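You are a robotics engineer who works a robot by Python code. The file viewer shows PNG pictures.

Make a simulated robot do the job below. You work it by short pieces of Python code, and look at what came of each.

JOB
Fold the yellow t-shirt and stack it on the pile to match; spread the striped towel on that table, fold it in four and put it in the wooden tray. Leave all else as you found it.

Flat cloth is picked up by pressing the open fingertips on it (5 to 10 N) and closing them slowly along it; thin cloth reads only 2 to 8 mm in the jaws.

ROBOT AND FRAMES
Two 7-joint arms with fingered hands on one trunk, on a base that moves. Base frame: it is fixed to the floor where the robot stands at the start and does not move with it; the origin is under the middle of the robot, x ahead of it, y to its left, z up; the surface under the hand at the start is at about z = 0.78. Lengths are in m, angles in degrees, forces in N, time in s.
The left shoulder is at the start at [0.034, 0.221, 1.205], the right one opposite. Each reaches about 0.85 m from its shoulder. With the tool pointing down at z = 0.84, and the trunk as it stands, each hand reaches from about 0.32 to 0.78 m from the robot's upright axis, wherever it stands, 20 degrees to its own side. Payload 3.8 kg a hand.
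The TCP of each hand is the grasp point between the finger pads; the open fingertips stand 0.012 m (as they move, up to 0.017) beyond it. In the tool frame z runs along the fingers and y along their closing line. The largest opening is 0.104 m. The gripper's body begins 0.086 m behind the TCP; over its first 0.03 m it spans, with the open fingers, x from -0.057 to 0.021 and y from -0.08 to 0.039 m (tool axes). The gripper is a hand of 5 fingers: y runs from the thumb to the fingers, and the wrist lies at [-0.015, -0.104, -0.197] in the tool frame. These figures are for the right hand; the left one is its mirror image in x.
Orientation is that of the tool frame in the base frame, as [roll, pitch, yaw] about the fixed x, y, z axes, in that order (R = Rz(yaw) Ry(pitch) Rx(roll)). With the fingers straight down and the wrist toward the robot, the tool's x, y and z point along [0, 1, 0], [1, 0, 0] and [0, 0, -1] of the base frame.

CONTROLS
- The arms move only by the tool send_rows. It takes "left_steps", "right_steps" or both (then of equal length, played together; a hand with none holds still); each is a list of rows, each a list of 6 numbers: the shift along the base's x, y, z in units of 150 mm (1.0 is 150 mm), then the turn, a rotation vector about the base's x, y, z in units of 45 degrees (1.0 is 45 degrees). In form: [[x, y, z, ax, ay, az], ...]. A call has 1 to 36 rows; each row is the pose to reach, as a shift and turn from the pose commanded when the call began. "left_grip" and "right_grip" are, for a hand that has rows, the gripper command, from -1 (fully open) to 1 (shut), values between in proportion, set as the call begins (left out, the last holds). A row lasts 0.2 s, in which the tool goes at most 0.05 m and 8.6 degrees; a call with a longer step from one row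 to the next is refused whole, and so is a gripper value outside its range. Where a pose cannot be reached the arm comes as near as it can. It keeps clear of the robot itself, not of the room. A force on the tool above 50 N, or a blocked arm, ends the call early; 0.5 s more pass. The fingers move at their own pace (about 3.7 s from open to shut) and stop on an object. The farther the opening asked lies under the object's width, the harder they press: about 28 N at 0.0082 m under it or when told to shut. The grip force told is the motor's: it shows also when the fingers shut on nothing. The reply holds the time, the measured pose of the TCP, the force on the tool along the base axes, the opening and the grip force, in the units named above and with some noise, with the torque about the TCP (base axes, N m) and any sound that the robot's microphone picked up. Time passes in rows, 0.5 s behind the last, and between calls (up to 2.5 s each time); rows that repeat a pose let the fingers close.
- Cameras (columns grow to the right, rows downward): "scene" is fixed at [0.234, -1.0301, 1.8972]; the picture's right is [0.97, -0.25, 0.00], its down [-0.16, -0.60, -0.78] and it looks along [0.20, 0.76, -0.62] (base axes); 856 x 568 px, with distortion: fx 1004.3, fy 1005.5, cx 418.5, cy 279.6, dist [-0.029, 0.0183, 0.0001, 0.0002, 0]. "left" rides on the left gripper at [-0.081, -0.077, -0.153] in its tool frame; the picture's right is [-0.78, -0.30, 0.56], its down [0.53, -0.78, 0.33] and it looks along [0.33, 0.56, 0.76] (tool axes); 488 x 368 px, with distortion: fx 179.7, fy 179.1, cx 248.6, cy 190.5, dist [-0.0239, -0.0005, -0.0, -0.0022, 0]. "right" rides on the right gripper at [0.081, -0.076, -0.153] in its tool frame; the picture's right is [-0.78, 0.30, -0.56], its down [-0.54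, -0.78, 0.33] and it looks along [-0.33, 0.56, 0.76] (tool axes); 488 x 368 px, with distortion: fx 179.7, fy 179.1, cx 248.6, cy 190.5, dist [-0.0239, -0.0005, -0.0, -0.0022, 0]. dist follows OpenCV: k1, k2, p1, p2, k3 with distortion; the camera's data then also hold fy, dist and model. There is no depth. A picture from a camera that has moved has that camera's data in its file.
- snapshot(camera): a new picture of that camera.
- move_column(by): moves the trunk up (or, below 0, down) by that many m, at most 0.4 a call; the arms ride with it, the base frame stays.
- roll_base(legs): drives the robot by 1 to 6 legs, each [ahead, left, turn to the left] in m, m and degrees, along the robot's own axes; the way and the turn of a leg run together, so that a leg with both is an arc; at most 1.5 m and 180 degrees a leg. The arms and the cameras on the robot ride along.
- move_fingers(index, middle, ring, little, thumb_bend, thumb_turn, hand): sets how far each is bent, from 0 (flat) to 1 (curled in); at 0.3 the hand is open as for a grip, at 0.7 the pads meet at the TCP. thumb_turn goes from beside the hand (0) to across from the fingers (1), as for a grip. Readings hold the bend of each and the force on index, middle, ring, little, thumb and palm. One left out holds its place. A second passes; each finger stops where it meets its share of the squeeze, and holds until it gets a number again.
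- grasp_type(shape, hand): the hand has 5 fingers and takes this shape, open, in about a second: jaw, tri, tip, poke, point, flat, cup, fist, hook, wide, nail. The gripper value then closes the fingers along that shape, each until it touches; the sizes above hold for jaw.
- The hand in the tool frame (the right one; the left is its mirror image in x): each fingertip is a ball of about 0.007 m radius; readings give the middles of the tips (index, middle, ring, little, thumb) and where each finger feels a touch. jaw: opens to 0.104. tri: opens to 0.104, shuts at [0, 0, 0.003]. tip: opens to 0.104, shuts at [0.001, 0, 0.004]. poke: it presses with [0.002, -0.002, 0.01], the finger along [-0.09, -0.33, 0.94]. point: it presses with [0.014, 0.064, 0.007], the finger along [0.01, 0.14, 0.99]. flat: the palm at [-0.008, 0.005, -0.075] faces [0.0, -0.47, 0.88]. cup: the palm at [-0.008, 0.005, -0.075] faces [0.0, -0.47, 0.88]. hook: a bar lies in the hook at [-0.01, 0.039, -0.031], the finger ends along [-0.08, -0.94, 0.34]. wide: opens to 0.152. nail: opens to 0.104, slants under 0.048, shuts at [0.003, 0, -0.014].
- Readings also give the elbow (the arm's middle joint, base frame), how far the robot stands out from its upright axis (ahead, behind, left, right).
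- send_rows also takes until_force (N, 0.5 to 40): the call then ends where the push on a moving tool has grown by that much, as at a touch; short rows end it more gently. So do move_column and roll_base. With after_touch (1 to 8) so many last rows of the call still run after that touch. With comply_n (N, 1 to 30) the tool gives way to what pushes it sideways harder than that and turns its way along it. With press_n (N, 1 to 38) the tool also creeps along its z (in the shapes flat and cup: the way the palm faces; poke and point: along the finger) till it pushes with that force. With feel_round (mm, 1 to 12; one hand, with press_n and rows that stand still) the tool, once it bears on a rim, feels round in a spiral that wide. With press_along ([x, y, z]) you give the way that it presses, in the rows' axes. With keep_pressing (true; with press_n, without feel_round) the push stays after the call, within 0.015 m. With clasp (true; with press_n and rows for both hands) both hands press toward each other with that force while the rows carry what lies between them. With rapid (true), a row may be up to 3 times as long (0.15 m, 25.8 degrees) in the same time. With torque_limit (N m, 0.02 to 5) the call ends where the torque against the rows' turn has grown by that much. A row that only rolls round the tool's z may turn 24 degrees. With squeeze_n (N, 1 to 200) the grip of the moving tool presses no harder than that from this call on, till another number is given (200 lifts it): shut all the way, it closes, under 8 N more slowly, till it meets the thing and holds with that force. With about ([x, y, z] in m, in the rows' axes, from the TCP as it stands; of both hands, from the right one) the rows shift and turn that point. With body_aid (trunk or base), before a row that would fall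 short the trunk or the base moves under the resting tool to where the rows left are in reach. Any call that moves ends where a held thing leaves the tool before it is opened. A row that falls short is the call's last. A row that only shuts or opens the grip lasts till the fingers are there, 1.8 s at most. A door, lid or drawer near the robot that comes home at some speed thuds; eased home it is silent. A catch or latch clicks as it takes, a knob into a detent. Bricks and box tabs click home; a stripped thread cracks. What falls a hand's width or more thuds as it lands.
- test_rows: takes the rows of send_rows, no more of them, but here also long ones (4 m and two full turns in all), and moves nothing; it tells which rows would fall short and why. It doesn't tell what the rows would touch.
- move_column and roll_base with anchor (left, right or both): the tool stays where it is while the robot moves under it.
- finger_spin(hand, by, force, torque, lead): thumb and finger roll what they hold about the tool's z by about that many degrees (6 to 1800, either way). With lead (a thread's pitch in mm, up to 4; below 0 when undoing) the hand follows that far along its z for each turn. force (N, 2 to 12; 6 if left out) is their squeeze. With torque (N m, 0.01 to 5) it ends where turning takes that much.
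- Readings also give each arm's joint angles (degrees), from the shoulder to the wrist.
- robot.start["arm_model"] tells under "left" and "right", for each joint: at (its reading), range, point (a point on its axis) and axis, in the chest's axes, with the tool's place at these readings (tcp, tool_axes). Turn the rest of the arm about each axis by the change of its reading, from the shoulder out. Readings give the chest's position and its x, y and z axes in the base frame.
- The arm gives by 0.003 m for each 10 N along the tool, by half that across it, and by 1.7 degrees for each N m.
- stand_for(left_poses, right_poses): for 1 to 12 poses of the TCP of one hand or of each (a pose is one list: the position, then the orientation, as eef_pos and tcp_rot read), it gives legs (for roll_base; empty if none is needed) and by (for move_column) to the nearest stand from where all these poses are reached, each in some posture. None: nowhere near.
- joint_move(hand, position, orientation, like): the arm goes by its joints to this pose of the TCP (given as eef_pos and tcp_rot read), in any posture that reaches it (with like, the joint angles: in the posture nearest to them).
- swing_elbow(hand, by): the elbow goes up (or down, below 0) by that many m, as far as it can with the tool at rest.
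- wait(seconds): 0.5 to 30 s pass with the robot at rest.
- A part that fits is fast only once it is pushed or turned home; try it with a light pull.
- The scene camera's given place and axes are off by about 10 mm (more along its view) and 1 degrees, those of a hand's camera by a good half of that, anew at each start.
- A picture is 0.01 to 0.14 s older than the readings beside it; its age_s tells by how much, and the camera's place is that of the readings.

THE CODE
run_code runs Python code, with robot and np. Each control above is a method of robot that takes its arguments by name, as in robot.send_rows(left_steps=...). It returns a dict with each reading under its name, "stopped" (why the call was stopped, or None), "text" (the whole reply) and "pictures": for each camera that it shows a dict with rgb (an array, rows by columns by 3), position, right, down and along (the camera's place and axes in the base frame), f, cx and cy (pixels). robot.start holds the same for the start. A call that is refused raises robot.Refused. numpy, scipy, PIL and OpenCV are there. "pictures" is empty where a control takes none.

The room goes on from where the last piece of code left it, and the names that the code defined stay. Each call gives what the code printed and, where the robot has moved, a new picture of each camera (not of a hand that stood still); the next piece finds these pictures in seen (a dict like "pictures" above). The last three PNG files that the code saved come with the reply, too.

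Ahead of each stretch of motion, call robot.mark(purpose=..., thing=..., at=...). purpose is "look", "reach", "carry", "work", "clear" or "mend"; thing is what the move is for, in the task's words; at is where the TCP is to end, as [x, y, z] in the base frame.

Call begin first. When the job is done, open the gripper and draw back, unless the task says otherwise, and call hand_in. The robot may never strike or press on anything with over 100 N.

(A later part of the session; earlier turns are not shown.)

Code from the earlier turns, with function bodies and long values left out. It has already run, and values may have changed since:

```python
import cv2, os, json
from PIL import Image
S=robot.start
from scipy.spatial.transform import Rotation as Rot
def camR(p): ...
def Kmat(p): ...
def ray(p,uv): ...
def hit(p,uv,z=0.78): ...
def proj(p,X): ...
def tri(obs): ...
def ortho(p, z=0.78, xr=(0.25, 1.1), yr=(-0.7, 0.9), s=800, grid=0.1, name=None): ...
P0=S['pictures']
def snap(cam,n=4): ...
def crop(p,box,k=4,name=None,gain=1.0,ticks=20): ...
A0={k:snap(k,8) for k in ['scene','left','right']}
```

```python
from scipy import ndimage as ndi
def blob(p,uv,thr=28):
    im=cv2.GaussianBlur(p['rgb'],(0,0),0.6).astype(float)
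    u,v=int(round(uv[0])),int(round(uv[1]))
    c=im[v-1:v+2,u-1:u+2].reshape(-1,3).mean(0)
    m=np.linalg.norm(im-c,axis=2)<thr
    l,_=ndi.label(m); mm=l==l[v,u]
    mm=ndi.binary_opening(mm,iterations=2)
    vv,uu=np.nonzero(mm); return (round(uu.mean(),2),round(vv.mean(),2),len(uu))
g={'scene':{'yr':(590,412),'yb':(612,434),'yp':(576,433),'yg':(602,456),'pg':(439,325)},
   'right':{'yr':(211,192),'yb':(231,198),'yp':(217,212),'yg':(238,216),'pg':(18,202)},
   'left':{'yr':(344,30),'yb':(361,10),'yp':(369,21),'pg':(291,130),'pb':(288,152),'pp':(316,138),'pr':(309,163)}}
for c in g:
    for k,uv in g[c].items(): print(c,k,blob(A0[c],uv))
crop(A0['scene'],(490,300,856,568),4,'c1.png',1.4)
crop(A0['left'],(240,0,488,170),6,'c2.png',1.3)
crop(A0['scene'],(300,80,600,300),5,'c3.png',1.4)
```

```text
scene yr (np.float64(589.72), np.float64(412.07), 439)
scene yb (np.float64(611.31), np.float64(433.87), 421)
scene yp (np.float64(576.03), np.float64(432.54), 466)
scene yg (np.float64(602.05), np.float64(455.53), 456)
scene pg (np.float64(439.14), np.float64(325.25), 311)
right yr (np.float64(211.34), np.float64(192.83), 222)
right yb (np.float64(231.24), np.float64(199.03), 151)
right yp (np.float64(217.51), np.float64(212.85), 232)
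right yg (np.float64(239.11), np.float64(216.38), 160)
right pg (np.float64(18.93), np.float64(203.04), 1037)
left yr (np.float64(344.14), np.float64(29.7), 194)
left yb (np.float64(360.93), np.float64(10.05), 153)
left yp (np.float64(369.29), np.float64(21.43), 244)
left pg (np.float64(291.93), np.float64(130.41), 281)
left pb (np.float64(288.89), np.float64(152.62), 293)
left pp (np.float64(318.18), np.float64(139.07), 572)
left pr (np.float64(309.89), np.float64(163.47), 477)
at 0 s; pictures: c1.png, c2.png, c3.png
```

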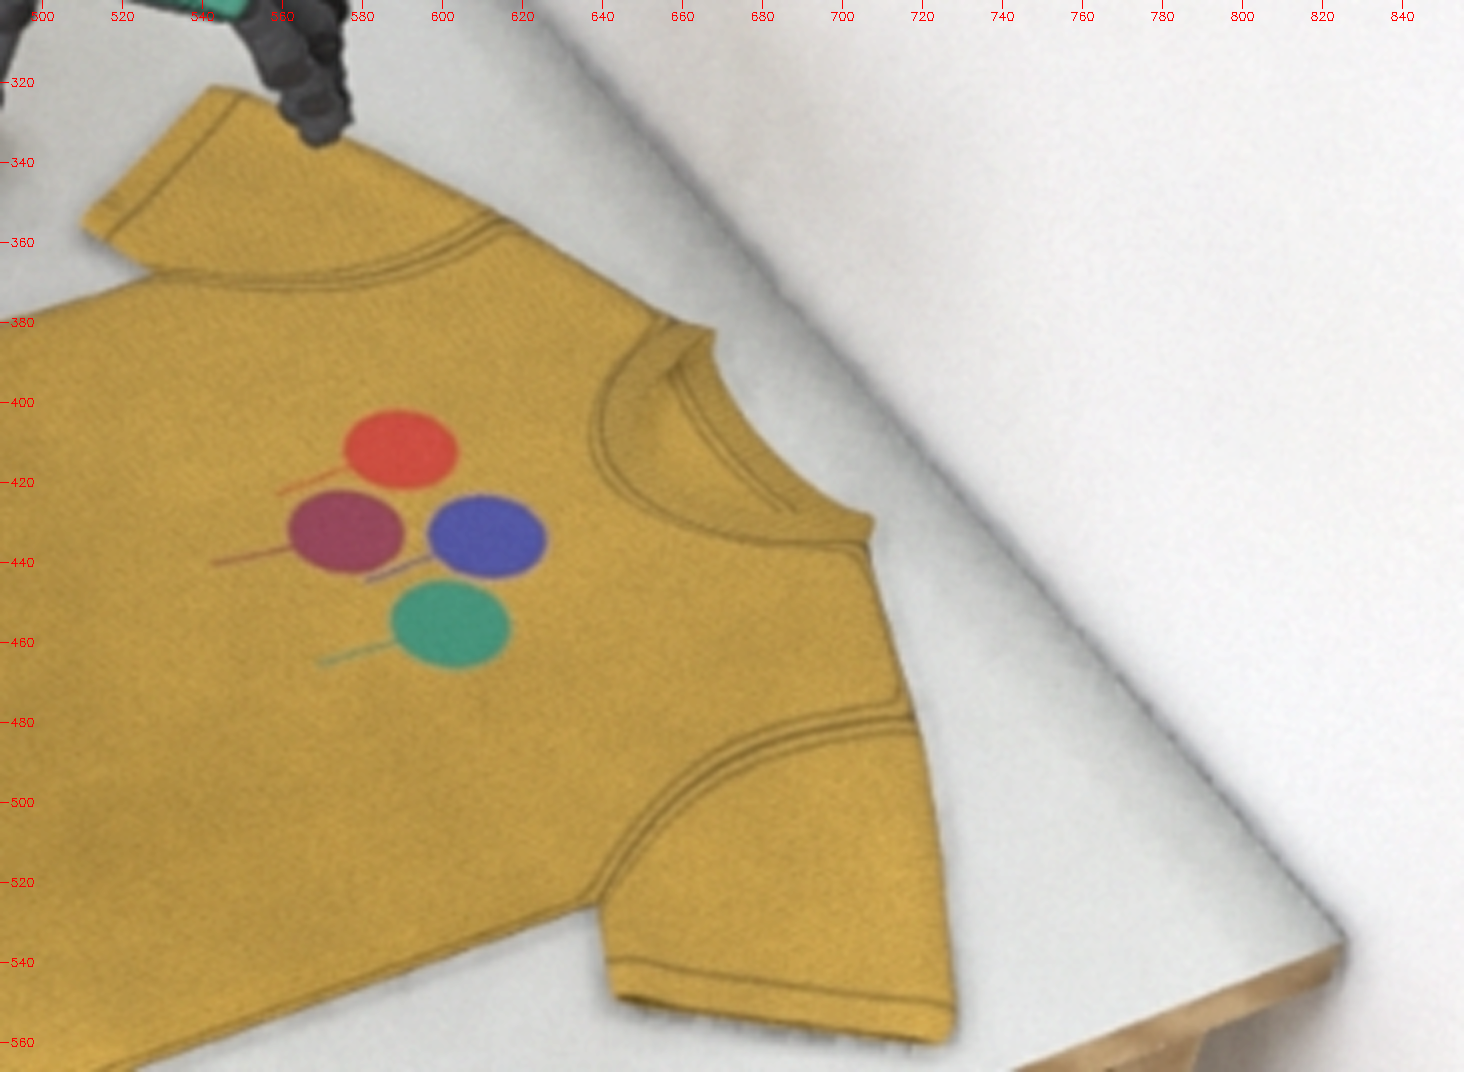

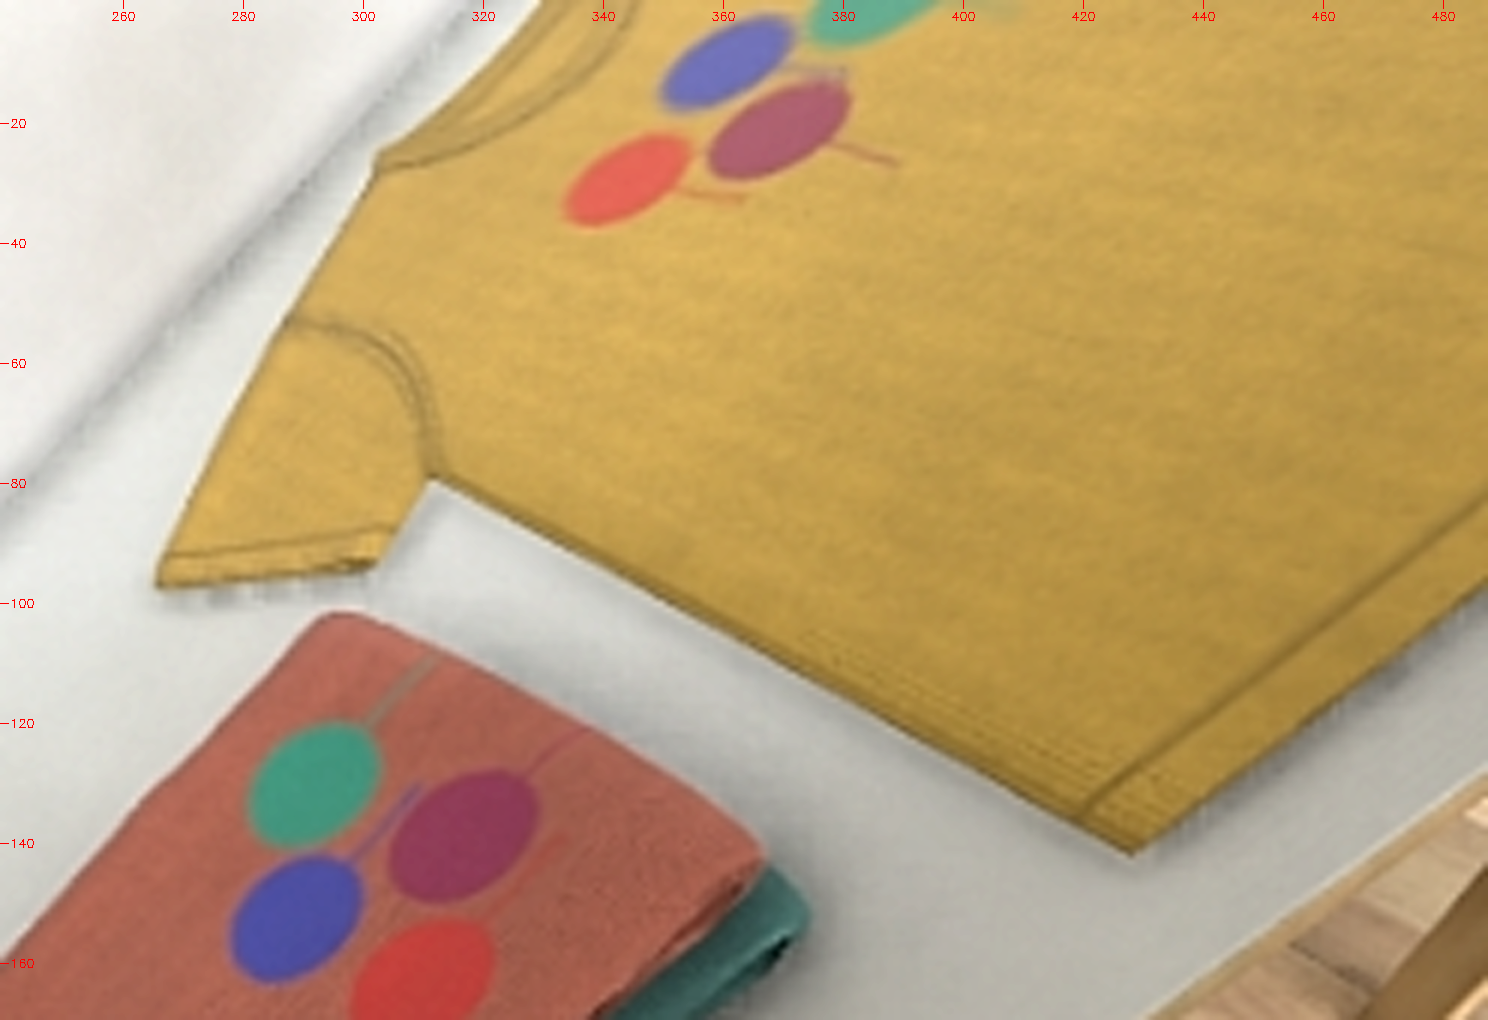

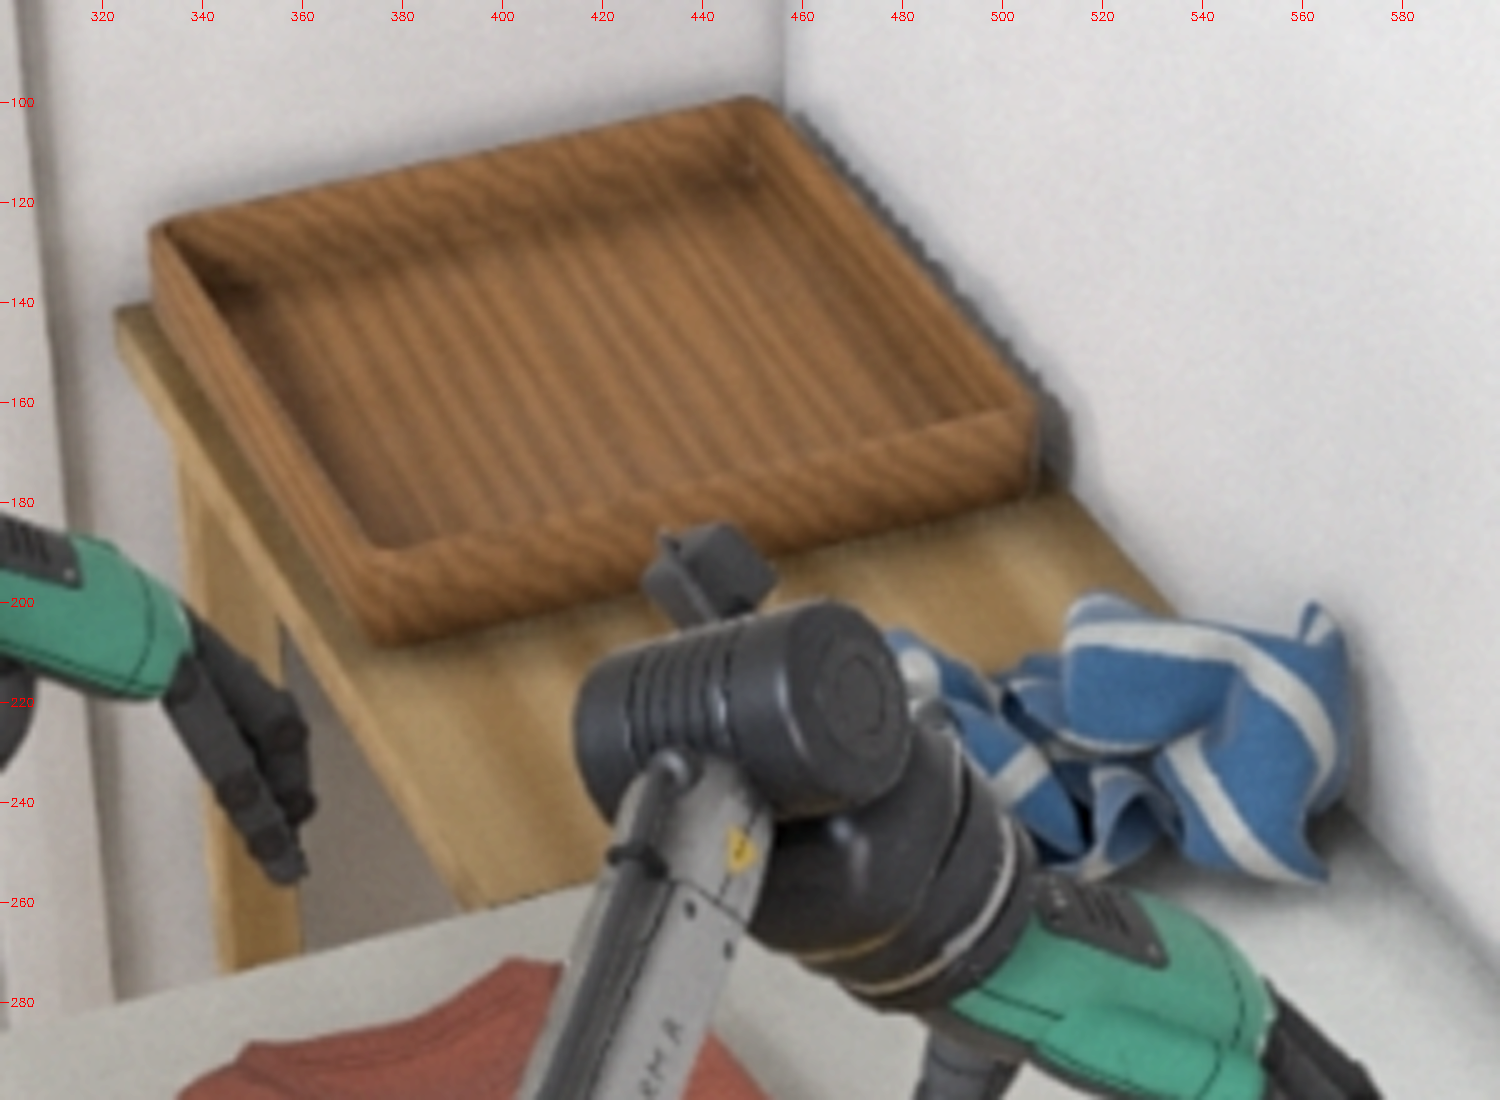

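```python
from scipy.optimize import least_squares
obs={
 'yr':{'scene':(589.72,412.07),'right':(211.34,192.83),'left':(344.14,29.7)},
 'yb':{'scene':(611.31,433.87),'right':(231.24,199.03),'left':(360.93,10.05)},
 'yp':{'scene':(576.03,432.54),'right':(217.51,212.85),'left':(369.29,21.43)},
 'yg':{'scene':(602.05,455.53),'right':(239.11,216.38)},
 'pg':{'scene':(439.14,325.25),'right':(18.93,203.04),'left':(291.93,130.41)},
 'ypstr':{'scene':(542.5,440.3),'right':(208.7,234.7),'left':(389.5,26.7)},
 'ygstr':{'scene':(568.8,465.6),'right':(233,238)},
 'armpitL':{'scene':(527.5,368.2),'right':(147,183.3),'left':(311.5,79)},
 'cuffLo':{'scene':(542,320.8),'right':(116.6,131.4),'left':(265.3,97.3)},
 'cuffLi':{'scene':(509.8,356),'right':(122,182.7),'left':(302,94.5)},
 'neckL':{'scene':(668.3,382),'right':(224,145.7),'left':(302.3,25)},
 'neckR':{'scene':(708,428.7),'right':(255.7,165)},
 'hemL':{'right':(49,359),'left':(428.3,142.3)},
 'pgstr':{'scene':(454,343.6),'right':(66.5,215.5),'left':(312,109)},
 'pneck':{'scene':(349,288),'left':(255.3,224)},
 'towtip':{'scene':(565,255.7),'right':(72.5,54)},
 'tabFL':{'scene':(293.3,287.7)},
}
flat=['yr','yb','yp','yg','ypstr','ygstr','armpitL','cuffLo','cuffLi','neckL','neckR','hemL']
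def Rtool(r,h): return Rot.from_euler('xyz',r[h+'_tcp_rot'],degrees=True).as_matrix()
def tips(r,h): return np.array(r[h+'_eef_pos'])+np.array(r[h+'_fingertips'])@Rtool(r,h).T
for h in ['left','right']:
    print(h,np.round(proj(A0['scene'],tips(S,h)),1).tolist(), np.round(proj(A0[h],tips(S,h)),1).tolist())
known=[('scene',tips(S,'right')[4],(476.8,335.5)),('scene',tips(S,'left')[4],(283.2,262)),
       ('right',tips(S,'right')[4],(235.5,291)),('right',tips(S,'right')[0],(264.5,184)),
       ('left',tips(S,'left')[4],(268,285.5)),('left',tips(S,'left')[0],(237.5,183.5))]
def corr(p,x):
    # x: shift and turn in the camera's own axes
    q=dict(p);R=camR(p)
    q['position']=np.array(p['position'])+x[:3]@R
    R2=Rot.from_rotvec(x[3:]).as_matrix()@R
    q['right'],q['down'],q['along']=R2
    return q
names=[k for k in obs if len(obs[k])>1]
X0=np.array([tri([(A0[c],uv) for c,uv in obs[k].items()])[0] for k in names])
cams=['scene','left','right']
def res(v):
    C={c:corr(A0[c],v[6*i:6*i+6]) for i,c in enumerate(cams)}
    zt=v[18];X=v[19:].reshape(-1,3);r=[]
    for k,x in zip(names,X):
        for c,uv in obs[k].items(): r+=list((proj(C[c],x)[0]-uv)/0.6)
        if k in flat: r.append((x[2]-zt)/0.0015)
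    for c,x,uv in known: r+=list((proj(C[c],x)[0]-uv)/(3 if c=='scene' else 2.0))
    for i,c in enumerate(cams):
        s=1 if c=='scene' else 0.6
        r+=list(v[6*i:6*i+3]/(0.01*s))+list(v[6*i+3:6*i+6]/np.radians(0.8*s))
    r.append((zt-0.783)/0.006)
    return np.array(r)
sol=least_squares(res,np.r_[np.zeros(18),0.783,X0.ravel()])
v=sol.x;print('cost',sol.cost,'zt',v[18])
CC={c:v[6*i:6*i+6].copy() for i,c in enumerate(cams)}
for c in cams: print(c,np.round(CC[c][:3],4),np.round(np.degrees(CC[c][3:]),2))
for k,x in zip(names,v[19:].reshape(-1,3)): print(k,np.round(x,4))
print(np.round(sol.fun[-31:],1))
C0={c:corr(A0[c],CC[c]) for c in cams}
for k in C0: ortho(C0[k],z=0.783,name=f'o_{k}.png',xr=(0.25,1.0),yr=(-0.5,1.0),s=1000)
```

```text
left [[333.4, 254.5], [331.4, 249.1], [330.6, 240.4], [326.0, 226.8], [260.1, 262.3]] [[239.5, 179.6], [229.8, 188.1], [216.9, 192.7], [198.6, 196.7], [269.0, 284.5]]
right [[533.0, 321.7], [538.3, 330.1], [542.7, 336.3], [546.6, 332.8], [452.8, 338.5]] [[257.3, 181.1], [267.0, 187.7], [279.0, 194.4], [297.7, 196.5], [226.9, 285.0]]
cost 11.588539688568888 zt 0.7796047482605787
scene [-0.0087 -0.0009  0.0019] [ 0.14  0.99 -0.66]
left [ 0.0023 -0.0037 -0.0033] [ 0.17  0.16 -0.34]
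right [-0.0064 -0.0032  0.001 ] [-0.41  0.24 -0.33]
yr [ 0.7209 -0.0488  0.7798]
yb [ 0.7351 -0.0992  0.78  ]
yp [ 0.6855 -0.0826  0.7799]
yg [ 0.7057 -0.135   0.7799]
pg [0.5429 0.1696 0.8125]
ypstr [ 0.632  -0.0849  0.7808]
ygstr [ 0.6519 -0.1401  0.7798]
armpitL [0.6627 0.0696 0.779 ]
cuffLo [0.7237 0.1709 0.78  ]
cuffLi [0.6429 0.1042 0.7785]
neckL [ 0.8647 -0.0197  0.7789]
neckR [ 0.8786 -0.1271  0.7793]
hemL [0.4013 0.035  0.7792]
pgstr [0.5531 0.12   0.8137]
pneck [0.4201 0.311  0.8079]
towtip [0.8255 0.3331 0.7767]
[ 0.2  0.2 -0.1 -0.  -0.  -0.1 -0.6  0.4 -0.5  0.2  0.4 -0.6 -0.9 -0.1
  0.2  0.2  1.2 -0.8  0.4 -0.6 -0.6  0.3  0.3 -0.7 -1.1 -0.5  0.2 -0.8
  0.5 -0.7 -0.6]
at 0 s; pictures: o_scene.png, o_left.png, o_right.png
```

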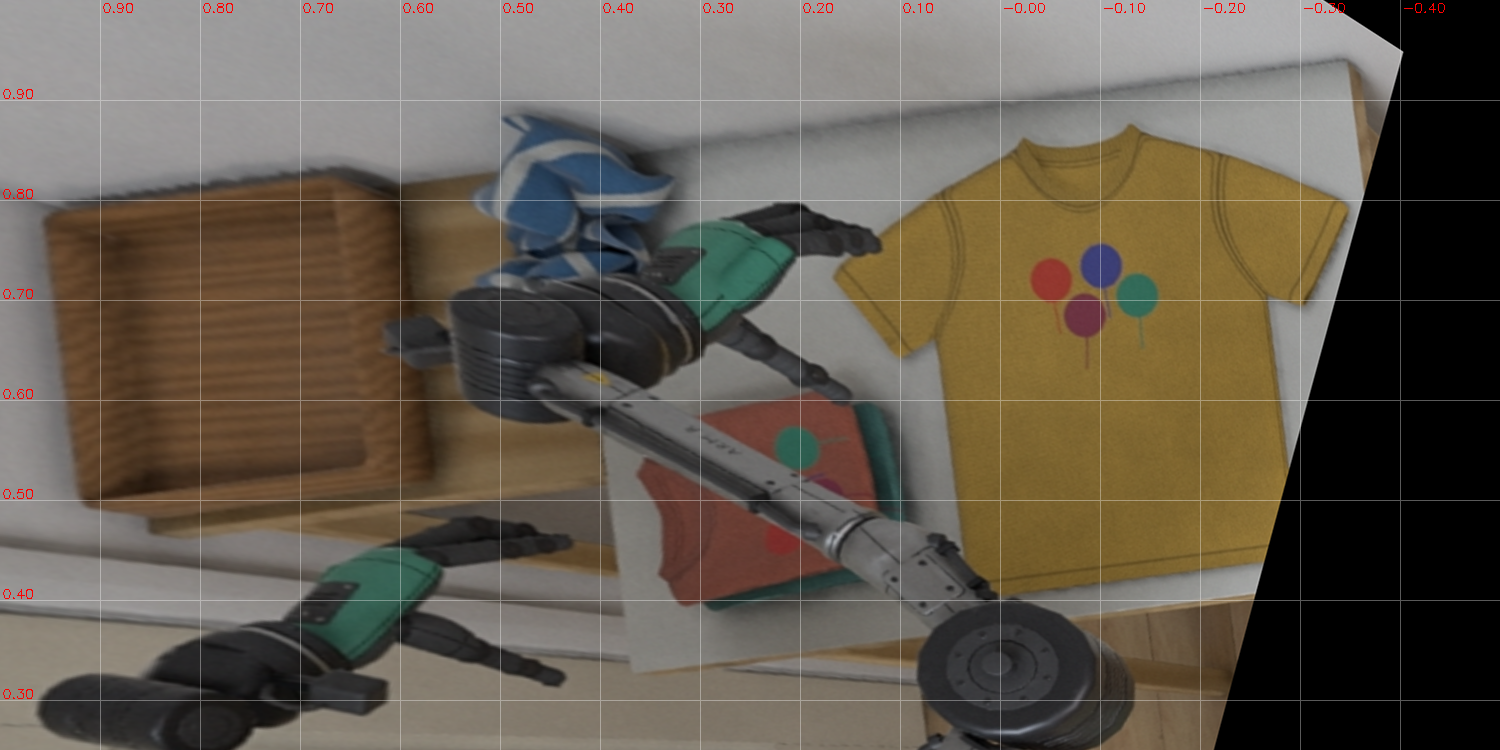

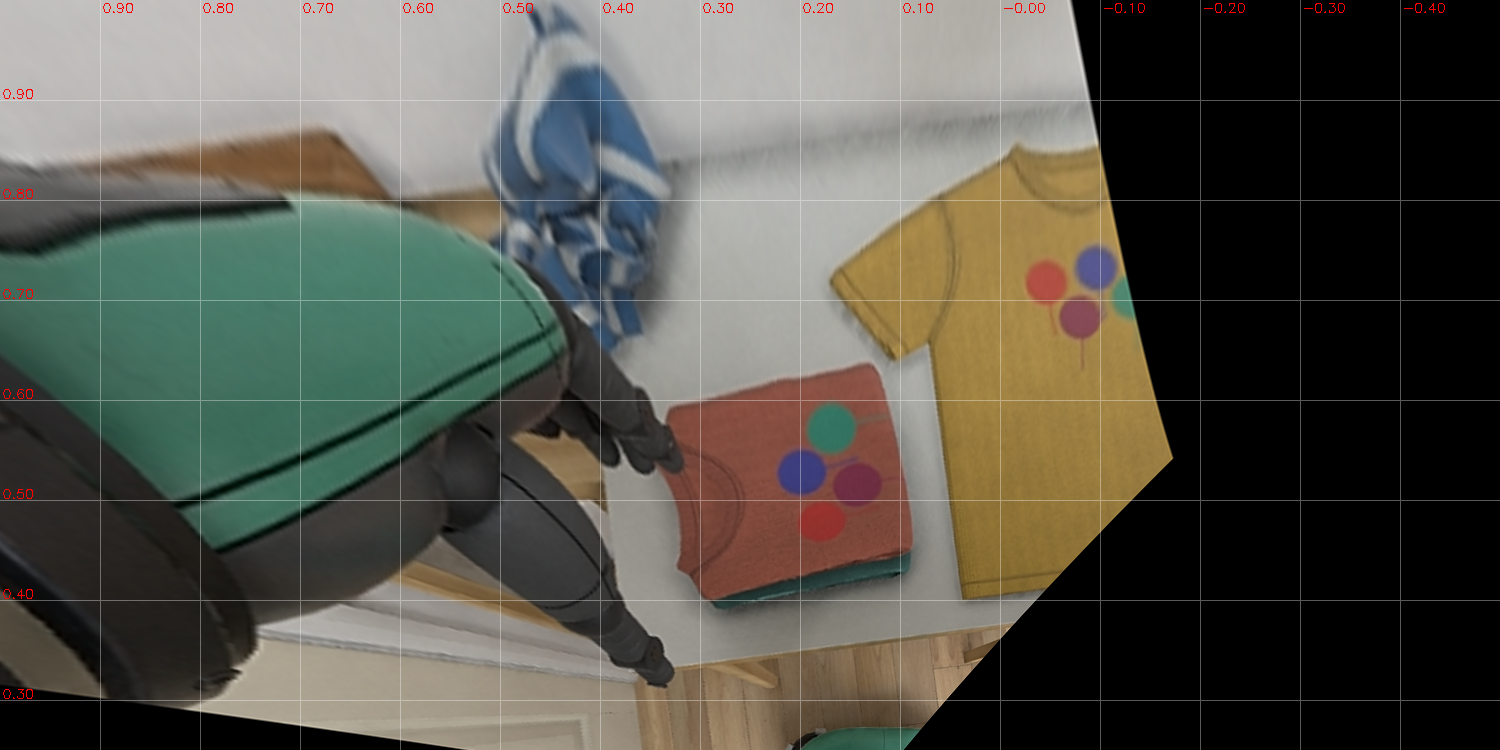

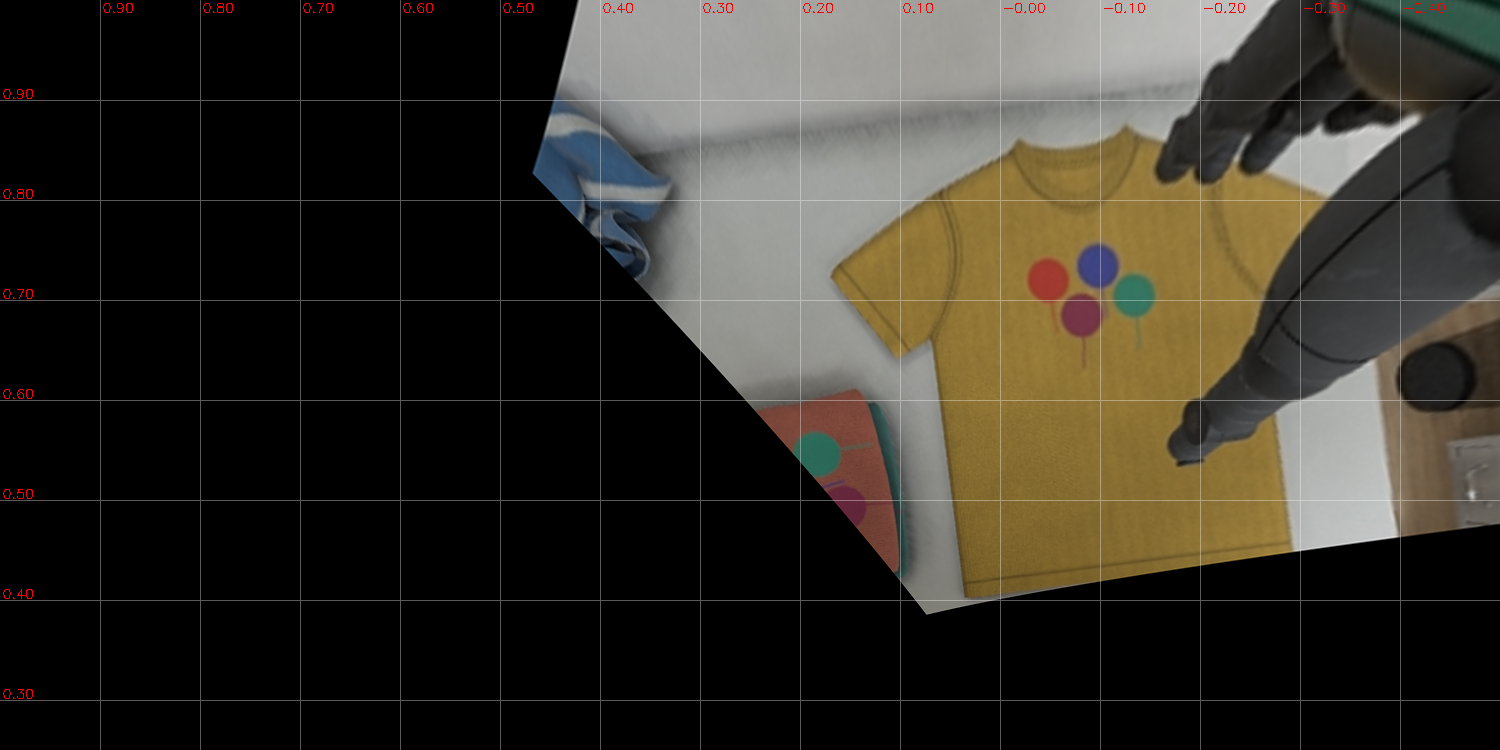

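```python
TH=np.radians(7.4)
RT=np.array([[np.cos(TH),-np.sin(TH),0],[np.sin(TH),np.cos(TH),0],[0,0,1]])
def T2B(p): return np.array(p,float)@RT.T
def B2T(p): return np.array(p,float)@RT
def Tcam(p):
    q=dict(p)
    for k in ['position','right','down','along']: q[k]=B2T(p[k])
    return q
def fix(p,c): return Tcam(corr(p,CC[c]))
T0={c:fix(A0[c],c) for c in cams}
np.set_printoptions(precision=4,suppress=True,linewidth=160)
for k,x in zip(names,v[19:].reshape(-1,3)): print(k,B2T(x))
print('table corners',hit(T0['scene'],[(293.3,287.7),(826,534.5)],0.777))
a=ortho(T0['left'],z=0.811,xr=(0.35,0.7),yr=(-0.05,0.35),s=2000,grid=0.05)
b=ortho(T0['scene'],z=0.811,xr=(0.35,0.7),yr=(-0.05,0.35),s=2000,grid=0.05)
Image.fromarray(np.hstack([a,b])).save('c1.png')
ortho(T0['scene'],z=0.779,xr=(0.3,0.95),yr=(-0.55,0.4),s=1600,grid=0.05,name='c2.png')
a=ortho(T0['left'],z=0.0,xr=(-0.5,1.0),yr=(-0.9,1.1),s=400,grid=0.1)
b=ortho(T0['right'],z=0.0,xr=(-0.5,1.0),yr=(-2.2,-0.2),s=400,grid=0.1)
Image.fromarray(np.hstack([a,b])).save('c3.png')
import shutil
print([ (m,shutil.which(m)) for m in ['gcc','cc','clang','g++']])
import importlib.util as iu
print([(m,bool(iu.find_spec(m))) for m in ['numba','matplotlib','torch','jax']])
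```

```text
yr [ 0.7086 -0.1413  0.7798]
yb [ 0.7162 -0.1931  0.78  ]
yp [ 0.6692 -0.1702  0.7799]
yg [ 0.6825 -0.2248  0.7799]
pg [0.5602 0.0983 0.8125]
ypstr [ 0.6158 -0.1656  0.7808]
ygstr [ 0.6285 -0.2229  0.7798]
armpitL [ 0.6662 -0.0163  0.779 ]
cuffLo [0.7397 0.0763 0.78  ]
cuffLi [0.651  0.0205 0.7785]
neckL [ 0.855  -0.1309  0.7789]
neckR [ 0.8549 -0.2392  0.7793]
hemL [ 0.4025 -0.0169  0.7792]
pgstr [0.564  0.0477 0.8137]
pneck [0.4567 0.2543 0.8079]
towtip [0.8615 0.224  0.7767]
table corners [[ 0.3757  0.3305  0.777 ]
 [ 0.8917 -0.4622  0.777 ]]
[('gcc', None), ('cc', None), ('clang', None), ('g++', None)]
[('numba', False), ('matplotlib', False), ('torch', False), ('jax', False)]
at 0 s; pictures: c1.png, c2.png, c3.png
```

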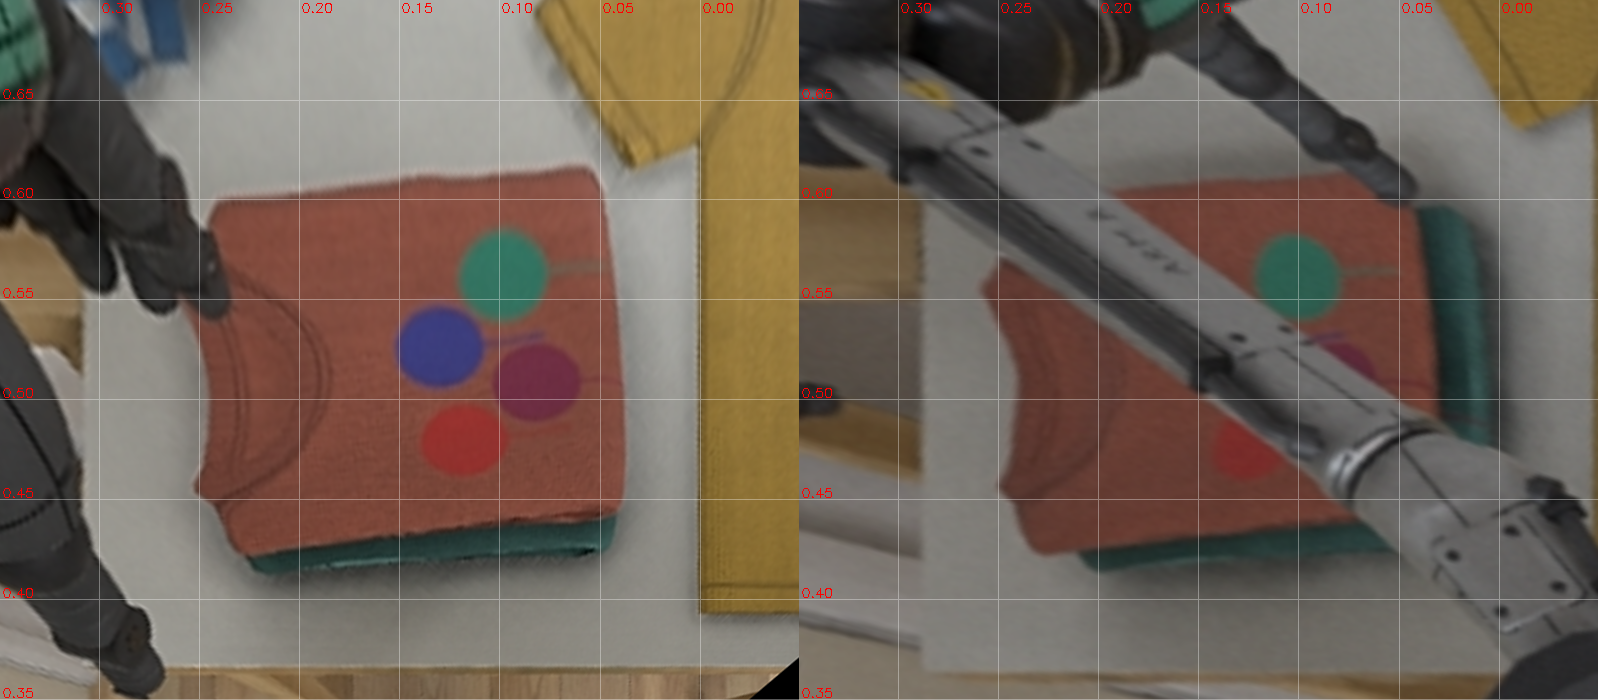

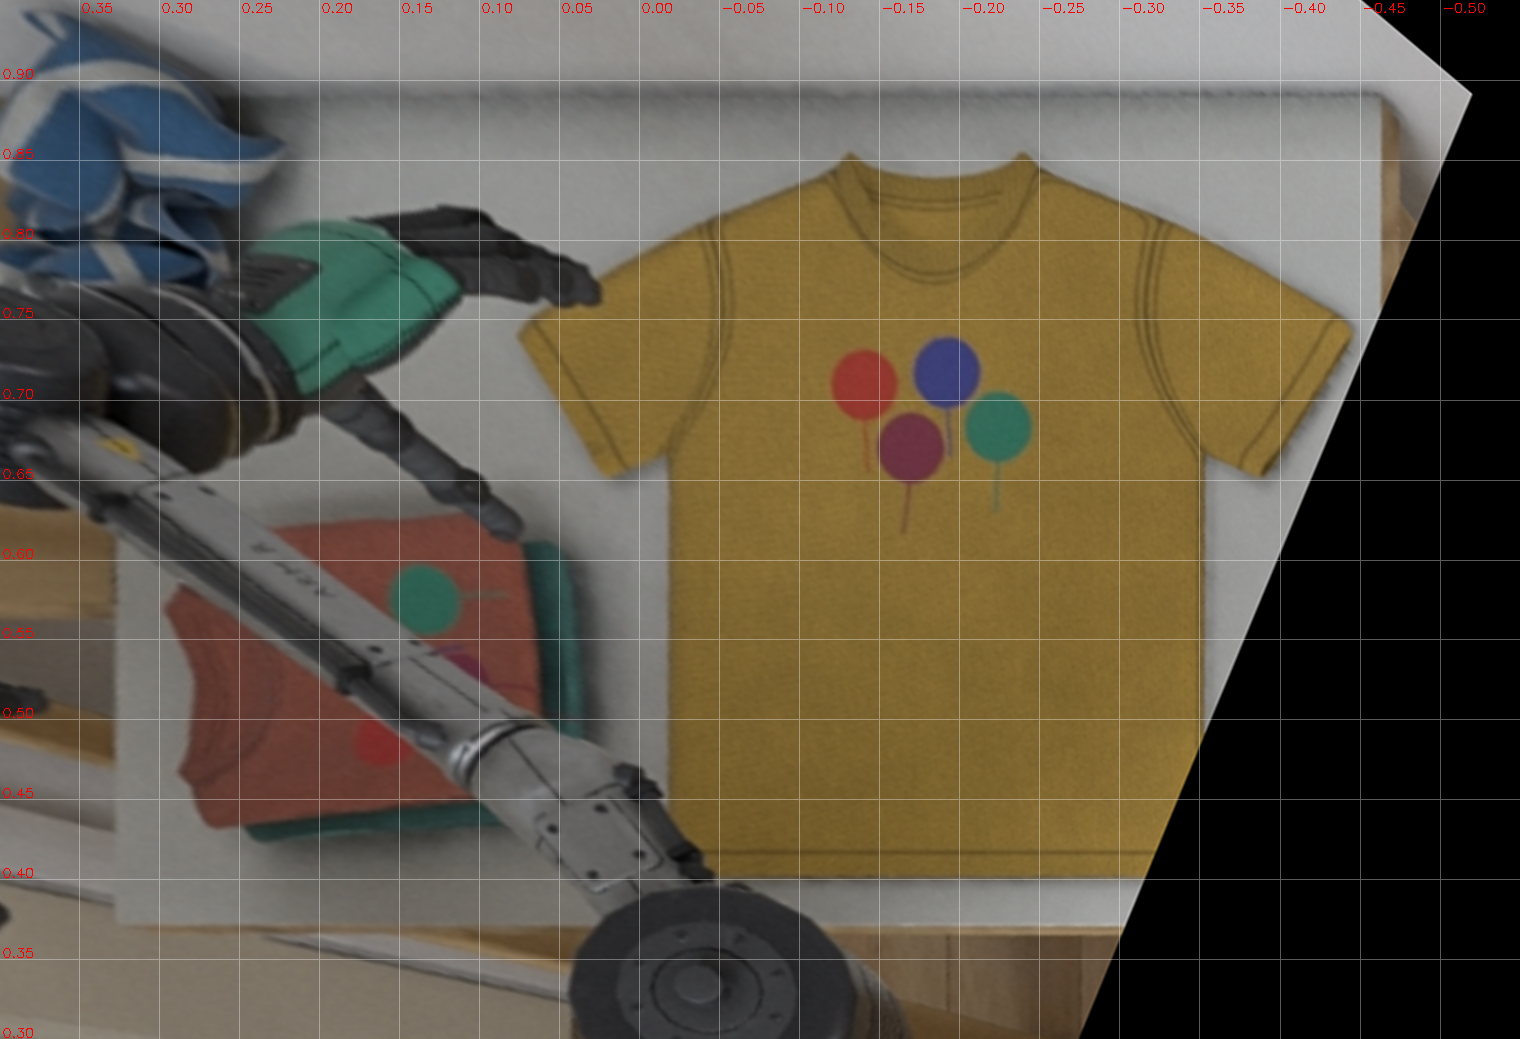

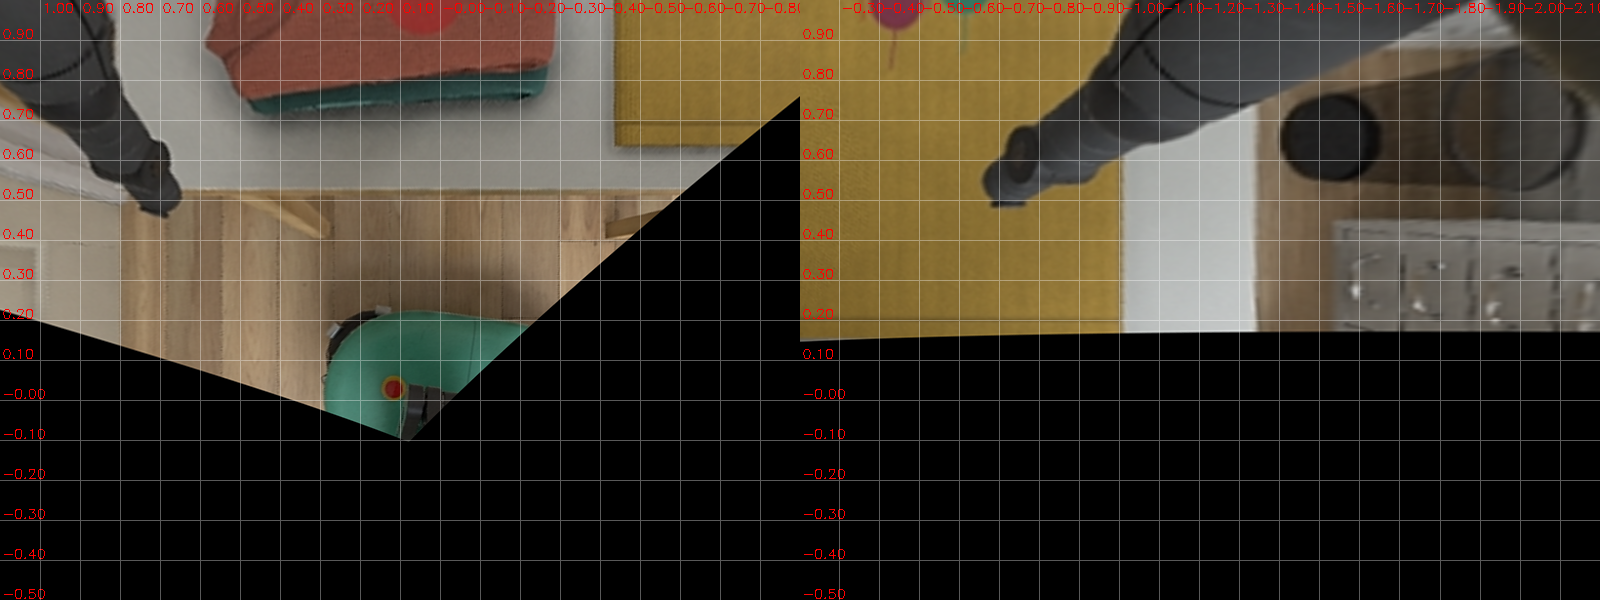

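```python
AM=S['arm_model']
def rodr(a,t):
    K=np.array([[0,-a[2],a[1]],[a[2],0,-a[0]],[-a[1],a[0],0]])
    return np.eye(3)+np.sin(t)*K+(1-np.cos(t))*K@K
def fk(h,q):
    m=AM[h];R=np.eye(3);t=np.zeros(3);pts=[];axs=[]
    for i in range(7):
        a=np.array(m['axis'][i]);a=a/np.linalg.norm(a);p=np.array(m['point'][i])
        pts.append(R@p+t);axs.append(R@a)
        Ri=rodr(a,np.radians(q[i]-m['at'][i]))
        t=t+R@(p-Ri@p);R=R@Ri
    return R@np.array(m['tcp'])+t,R@np.array(m['tool_axes']).T,np.array(pts),np.array(axs)
cp=np.array(S['chest position']);cR=np.array(S['chest axes']).T
for h in AM:
    p,R,pts,_=fk(h,AM[h]['at']);print(h,cp+cR@p,(cR@R).round(3).tolist(),(cp+pts@cR.T).round(3).tolist())
def ik(h,p,R,q0,iters=60,qref=None):
    q=np.array(q0,float);lo,hi=np.array(AM[h]['range']).T
    for it in range(iters):
        x,Rx,pts,axs=fk(h,q)
        e=np.r_[p-x,0.2*Rot.from_matrix(R@Rx.T).as_rotvec()]
        if np.linalg.norm(e)<3e-4 and it>8:break
        J=np.vstack([np.cross(axs,x-pts).T,0.2*axs.T])
        Ji=J.T@np.linalg.inv(J@J.T+4e-4*np.eye(6))
        mid=(lo+hi)/2;g=-((q-mid)/((hi-lo)/2))**5*0.25
        dq=Ji@e+(np.eye(7)-Ji@J)@g*(1 if it<iters-15 else 0)
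        dq=np.degrees(dq);dq*=min(1,20/np.abs(dq).max())
        q=np.clip(q+dq,lo+2,hi-2)
    x,Rx,pts,axs=fk(h,q)
    return q,np.linalg.norm(np.r_[p-x,0.2*Rot.from_matrix(R@Rx.T).as_rotvec()]),pts
R0=np.array([[0,1,0],[1,0,0],[0,0,-1.]]).T
def Rz(a): return Rot.from_euler('z',a,degrees=True).as_matrix()
def Rx_(a): return Rot.from_euler('x',a,degrees=True).as_matrix()
def Ry_(a): return Rot.from_euler('y',a,degrees=True).as_matrix()
def ori(yaw=0,lean=0,side=0):
    # table frame. yaw: way from wrist to fingers (0 = toward the wall); lean>0: fingertips swing forward (wrist sinks); side>0: roll about the closing line
    return Rz(yaw)@Rx_(side)@Ry_(-lean)@R0
def pose(pT,RT_): return list(map(float,T2B(pT)))+list(map(float,Rot.from_matrix(RT@RT_).as_euler('xyz',degrees=True)))
zc=0.79
for nm,L,Rr in [
 ('L near wl, R far wr',[pose((0.425,v_,zc),ori(-90)) for v_ in(-0.097,-0.273)],[pose((0.80,v_,zc),ori(90)) for v_ in(-0.097,-0.273)]),
 ('L near wr, R far wr',[pose((0.425,v_,zc),ori(90)) for v_ in(-0.097,-0.273)],[pose((0.80,v_,zc),ori(90)) for v_ in(-0.097,-0.273)]),
 ('L far wl, R near wr',[pose((0.80,v_,zc),ori(-90)) for v_ in(-0.097,-0.273)],[pose((0.425,v_,zc),ori(90)) for v_ in(-0.097,-0.273)]),
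]:
    r=robot.stand_for(left_poses=L,right_poses=Rr);print(nm,r['text'] if r else r)
```

```text
left [0.37   0.2674 0.9211] [[0.006, 1.0, -0.002], [1.0, -0.006, -0.004], [-0.004, -0.002, -1.0]] [[0.034, 0.152, 1.205], [0.034, 0.221, 1.205], [0.014, 0.259, 1.129], [-0.006, 0.352, 0.945], [0.094, 0.338, 0.987], [0.266, 0.284, 1.119], [0.299, 0.283, 1.074]]
right [ 0.5932 -0.0638  0.9955] [[-0.0, 1.0, -0.004], [1.0, 0.0, -0.001], [-0.001, -0.004, -1.0]] [[0.034, -0.152, 1.205], [0.034, -0.221, 1.205], [0.107, -0.261, 1.177], [0.292, -0.331, 1.117], [0.372, -0.259, 1.135], [0.49, -0.079, 1.193], [0.523, -0.079, 1.149]]
L near wl, R far wr legs: [[0.15, -0.15, 0.0], [0.0, 0.0, 30.0]]
by: -0.2
L near wr, R far wr legs: [[0.15, -0.45, 0.0], [0.0, 0.0, 60.0]]
by: -0.2
L far wl, R near wr legs: [[0.15, -0.075, 0.0], [0.0, 0.0, -30.0]]
by: -0.2
at 0 s; pictures: scene
```

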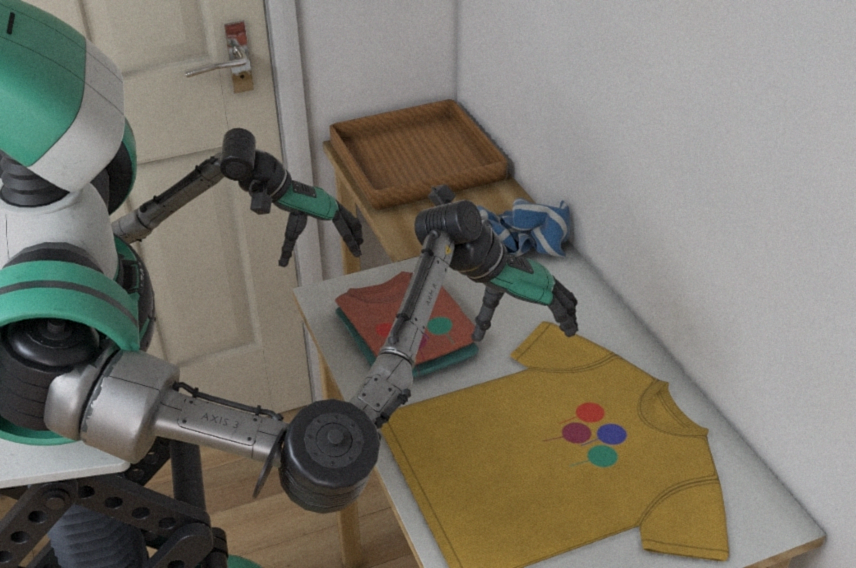

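```python
ZT=0.777
def chest_at(st,cpl=cp-np.array([-0.0026,0.0025,0]),cRl=cR):
    Rb=Rz(st[2]);return np.array([st[0],st[1],0])+Rb@cpl,Rb@cRl
def evalpath(h,path,st,q0=None,verbose=False,ch=None):
    c,Rc=ch if ch is not None else chest_at(st)
    q=np.array(q0 if q0 is not None else AM[h]['at'],float);out=[]
    lo,hi=np.array(AM[h]['range']).T
    for p,R in path:
        q,e,pts=ik(h,Rc.T@(np.array(p)-c),Rc.T@R,q,iters=40)
        W=c+pts@Rc.T
        out.append((e,np.min(np.minimum(q-lo,hi-q)),q.copy(),W))
        if verbose: print(h,np.round(p,3),'err %.4f'%e,q.round(0),'elbow',W[3].round(2),'wrist',W[5].round(2))
    return out
def sidepath(h,ln=25):
    u=0.425 if h=='left' else 0.80; y=-90 if h=='left' else 80; sg=1 if h=='left' else -1
    return [((u,-0.097,0.86),ori(y*0.6)),((u,-0.097,0.79),ori(y)),((u,-0.18,0.9),ori(y)),((u,-0.27,0.97),ori(y)),((u,-0.2,0.9),ori(y,sg*ln)),((u,-0.12,0.805),ori(y,sg*ln)),
            ((u,-0.2,0.88),ori(y)),((u,-0.273,0.79),ori(y)),((u,-0.10,0.97),ori(y)),((u,-0.18,0.9),ori(y,-sg*ln)),((u,-0.25,0.805),ori(y,-sg*ln))]
for st in [(0.12,-0.13,30),(0.12,-0.08,30),(0.12,-0.18,30),(0.14,-0.10,20),(0.10,-0.15,40),(0.14,-0.1,30)]:
    print(st,[(round(max(o[0] for o in out),4),round(min(o[1] for o in out)),round(min(o[2][3] for o in out))) for out in [evalpath(h,sidepath(h),st) for h in ['left','right']]])
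st=(0.13,-0.12,30)
for h in ['left','right']: evalpath(h,sidepath(h),st,verbose=True)
# the body's front, from the scene picture
for y in(-0.12,-0.15,-0.18):
    d=ray(C0['scene'],(129,468))[0];o=C0['scene']['position'];print(o+d*(y-o[1])/d[1])
for uv in [(203,500),(225,540),(155,320)]:
    d=ray(C0['scene'],uv)[0];o=C0['scene']['position'];print(uv,o+d*(0-o[1])/d[1],o+d*(-0.1-o[1])/d[1])
```

```text
(0.12, -0.13, 30) [(np.float64(0.0276), 2, 72), (np.float64(0.0001), 33, 41)]
(0.12, -0.08, 30) [(np.float64(0.1236), 2, 64), (np.float64(0.0003), 32, 35)]
(0.12, -0.18, 30) [(np.float64(0.0002), 9, 81), (np.float64(0.0002), 24, 26)]
(0.14, -0.1, 20) [(np.float64(0.0002), 4, 77), (np.float64(0.0003), 31, 33)]
(0.1, -0.15, 40) [(np.float64(0.0996), 2, 66), (np.float64(0.0002), 33, 47)]
(0.14, -0.1, 30) [(np.float64(0.0644), 2, 71), (np.float64(0.0002), 33, 50)]
left [ 0.425 -0.097  0.86 ] err 0.0001 [ 21.  11. -56. 119.  33. -82. -17.] elbow [0.12 0.16 0.93] wrist [ 0.38 -0.    1.06]
left [ 0.425 -0.097  0.79 ] err 0.0001 [ 35.  12. -66.  98.  62. -76. -53.] elbow [0.17 0.2  0.96] wrist [0.44 0.01 0.99]
left [ 0.425 -0.18   0.9  ] err 0.0002 [ 49.   1. -73. 103.  66. -79. -32.] elbow [0.25 0.17 1.  ] wrist [ 0.44 -0.08  1.1 ]
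left [ 0.425 -0.27   0.97 ] err 0.0003 [ 70. -13. -81.  95.  77. -70. -18.] elbow [0.32 0.13 1.09] wrist [ 0.44 -0.17  1.17]
left [ 0.425 -0.2    0.9  ] err 0.0001 [ 49.  12. -77. 102.  90. -53. -51.] elbow [0.22 0.22 1.  ] wrist [ 0.44 -0.02  1.03]
left [ 0.425 -0.12   0.805] err 0.0001 [ 40.  20. -72.  93.  97. -57. -74.] elbow [0.17 0.24 0.98] wrist [0.44 0.06 0.94]
left [ 0.425 -0.2    0.88 ] err 0.0001 [ 60.   1. -84.  99.  73. -66. -28.] elbow [0.27 0.19 1.04] wrist [ 0.44 -0.1   1.08]
left [ 0.425 -0.273  0.79 ] err 0.0003 [ 49. -11. -91.  80.  64. -59. -34.] elbow [0.27 0.11 1.  ] wrist [ 0.44 -0.17  0.99]
left [ 0.425 -0.1    0.97 ] err 0.0001 [ 67.  15. -72. 112.  86. -76. -31.] elbow [0.25 0.26 1.08] wrist [0.44 0.   1.17]
left [ 0.425 -0.18   0.9  ] err 0.0000 [ 79. -13. -94.  93.  78. -79. -15.] elbow [0.33 0.14 1.13] wrist [ 0.44 -0.17  1.12]
left [ 0.425 -0.25   0.805] err 0.0362 [ 53. -21. -93.  72.  54. -81. -23.] elbow [0.29 0.07 1.03] wrist [ 0.45 -0.22  1.01]
right [ 0.8   -0.097  0.86 ] err 0.0000 [ 57.  58. -61.  83.  68. -46.   5.] elbow [ 0.52 -0.42  1.11] wrist [ 0.74 -0.18  1.06]
right [ 0.8   -0.097  0.79 ] err 0.0001 [ 54.  45. -56.  57.  97. -53. -58.] elbow [ 0.52 -0.37  1.07] wrist [ 0.8  -0.2   0.99]
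right [ 0.8  -0.18  0.9 ] err 0.0001 [ 54.  63. -49.  73. 101. -63. -53.] elbow [ 0.51 -0.45  1.12] wrist [ 0.8  -0.29  1.1 ]
right [ 0.8  -0.27  0.97] err 0.0001 [ 52.  74. -42.  74. 109. -73. -59.] elbow [ 0.49 -0.49  1.15] wrist [ 0.8  -0.38  1.17]
right [ 0.8 -0.2  0.9] err 0.0001 [ 66.  53. -58.  66.  79. -82. -42.] elbow [ 0.54 -0.4   1.13] wrist [ 0.81 -0.21  1.12]
right [ 0.8   -0.12   0.805] err 0.0001 [ 65.  36. -62.  48.  75. -72. -43.] elbow [ 0.54 -0.31  1.09] wrist [ 0.81 -0.13  1.03]
right [ 0.8  -0.2   0.88] err 0.0001 [ 48.  62. -44.  71. 101. -64. -57.] elbow [ 0.5  -0.45  1.11] wrist [ 0.8  -0.31  1.08]
right [ 0.8   -0.273  0.79 ] err 0.0001 [ 37.  59. -38.  57. 105. -62. -76.] elbow [ 0.49 -0.45  1.08] wrist [ 0.8  -0.38  0.99]
right [ 0.8  -0.1   0.97] err 0.0001 [ 61.  52. -44.  74.  89. -72. -40.] elbow [ 0.53 -0.4   1.12] wrist [ 0.8  -0.21  1.17]
right [ 0.8  -0.18  0.9 ] err 0.0001 [ 28.  58. -18.  70. 118. -60. -76.] elbow [ 0.47 -0.46  1.06] wrist [ 0.78 -0.36  1.03]
right [ 0.8   -0.25   0.805] err 0.0001 [ 26.  48.  -8.  48. 113. -72. -95.] elbow [ 0.47 -0.43  1.03] wrist [ 0.78 -0.43  0.94]
[ 0.0603 -0.12    0.932 ]
[ 0.0658 -0.15    0.964 ]
[ 0.0713 -0.18    0.9959]
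(203, 500) [0.1281 0.     0.7048] [ 0.1377 -0.1     0.8209]
(225, 540) [0.1465 0.     0.6012] [ 0.1543 -0.1     0.7274]
(155, 320) [0.1222 0.     1.0637] [ 0.1324 -0.1     1.1449]
at 0 s; pictures: none, as the robot has not moved
```

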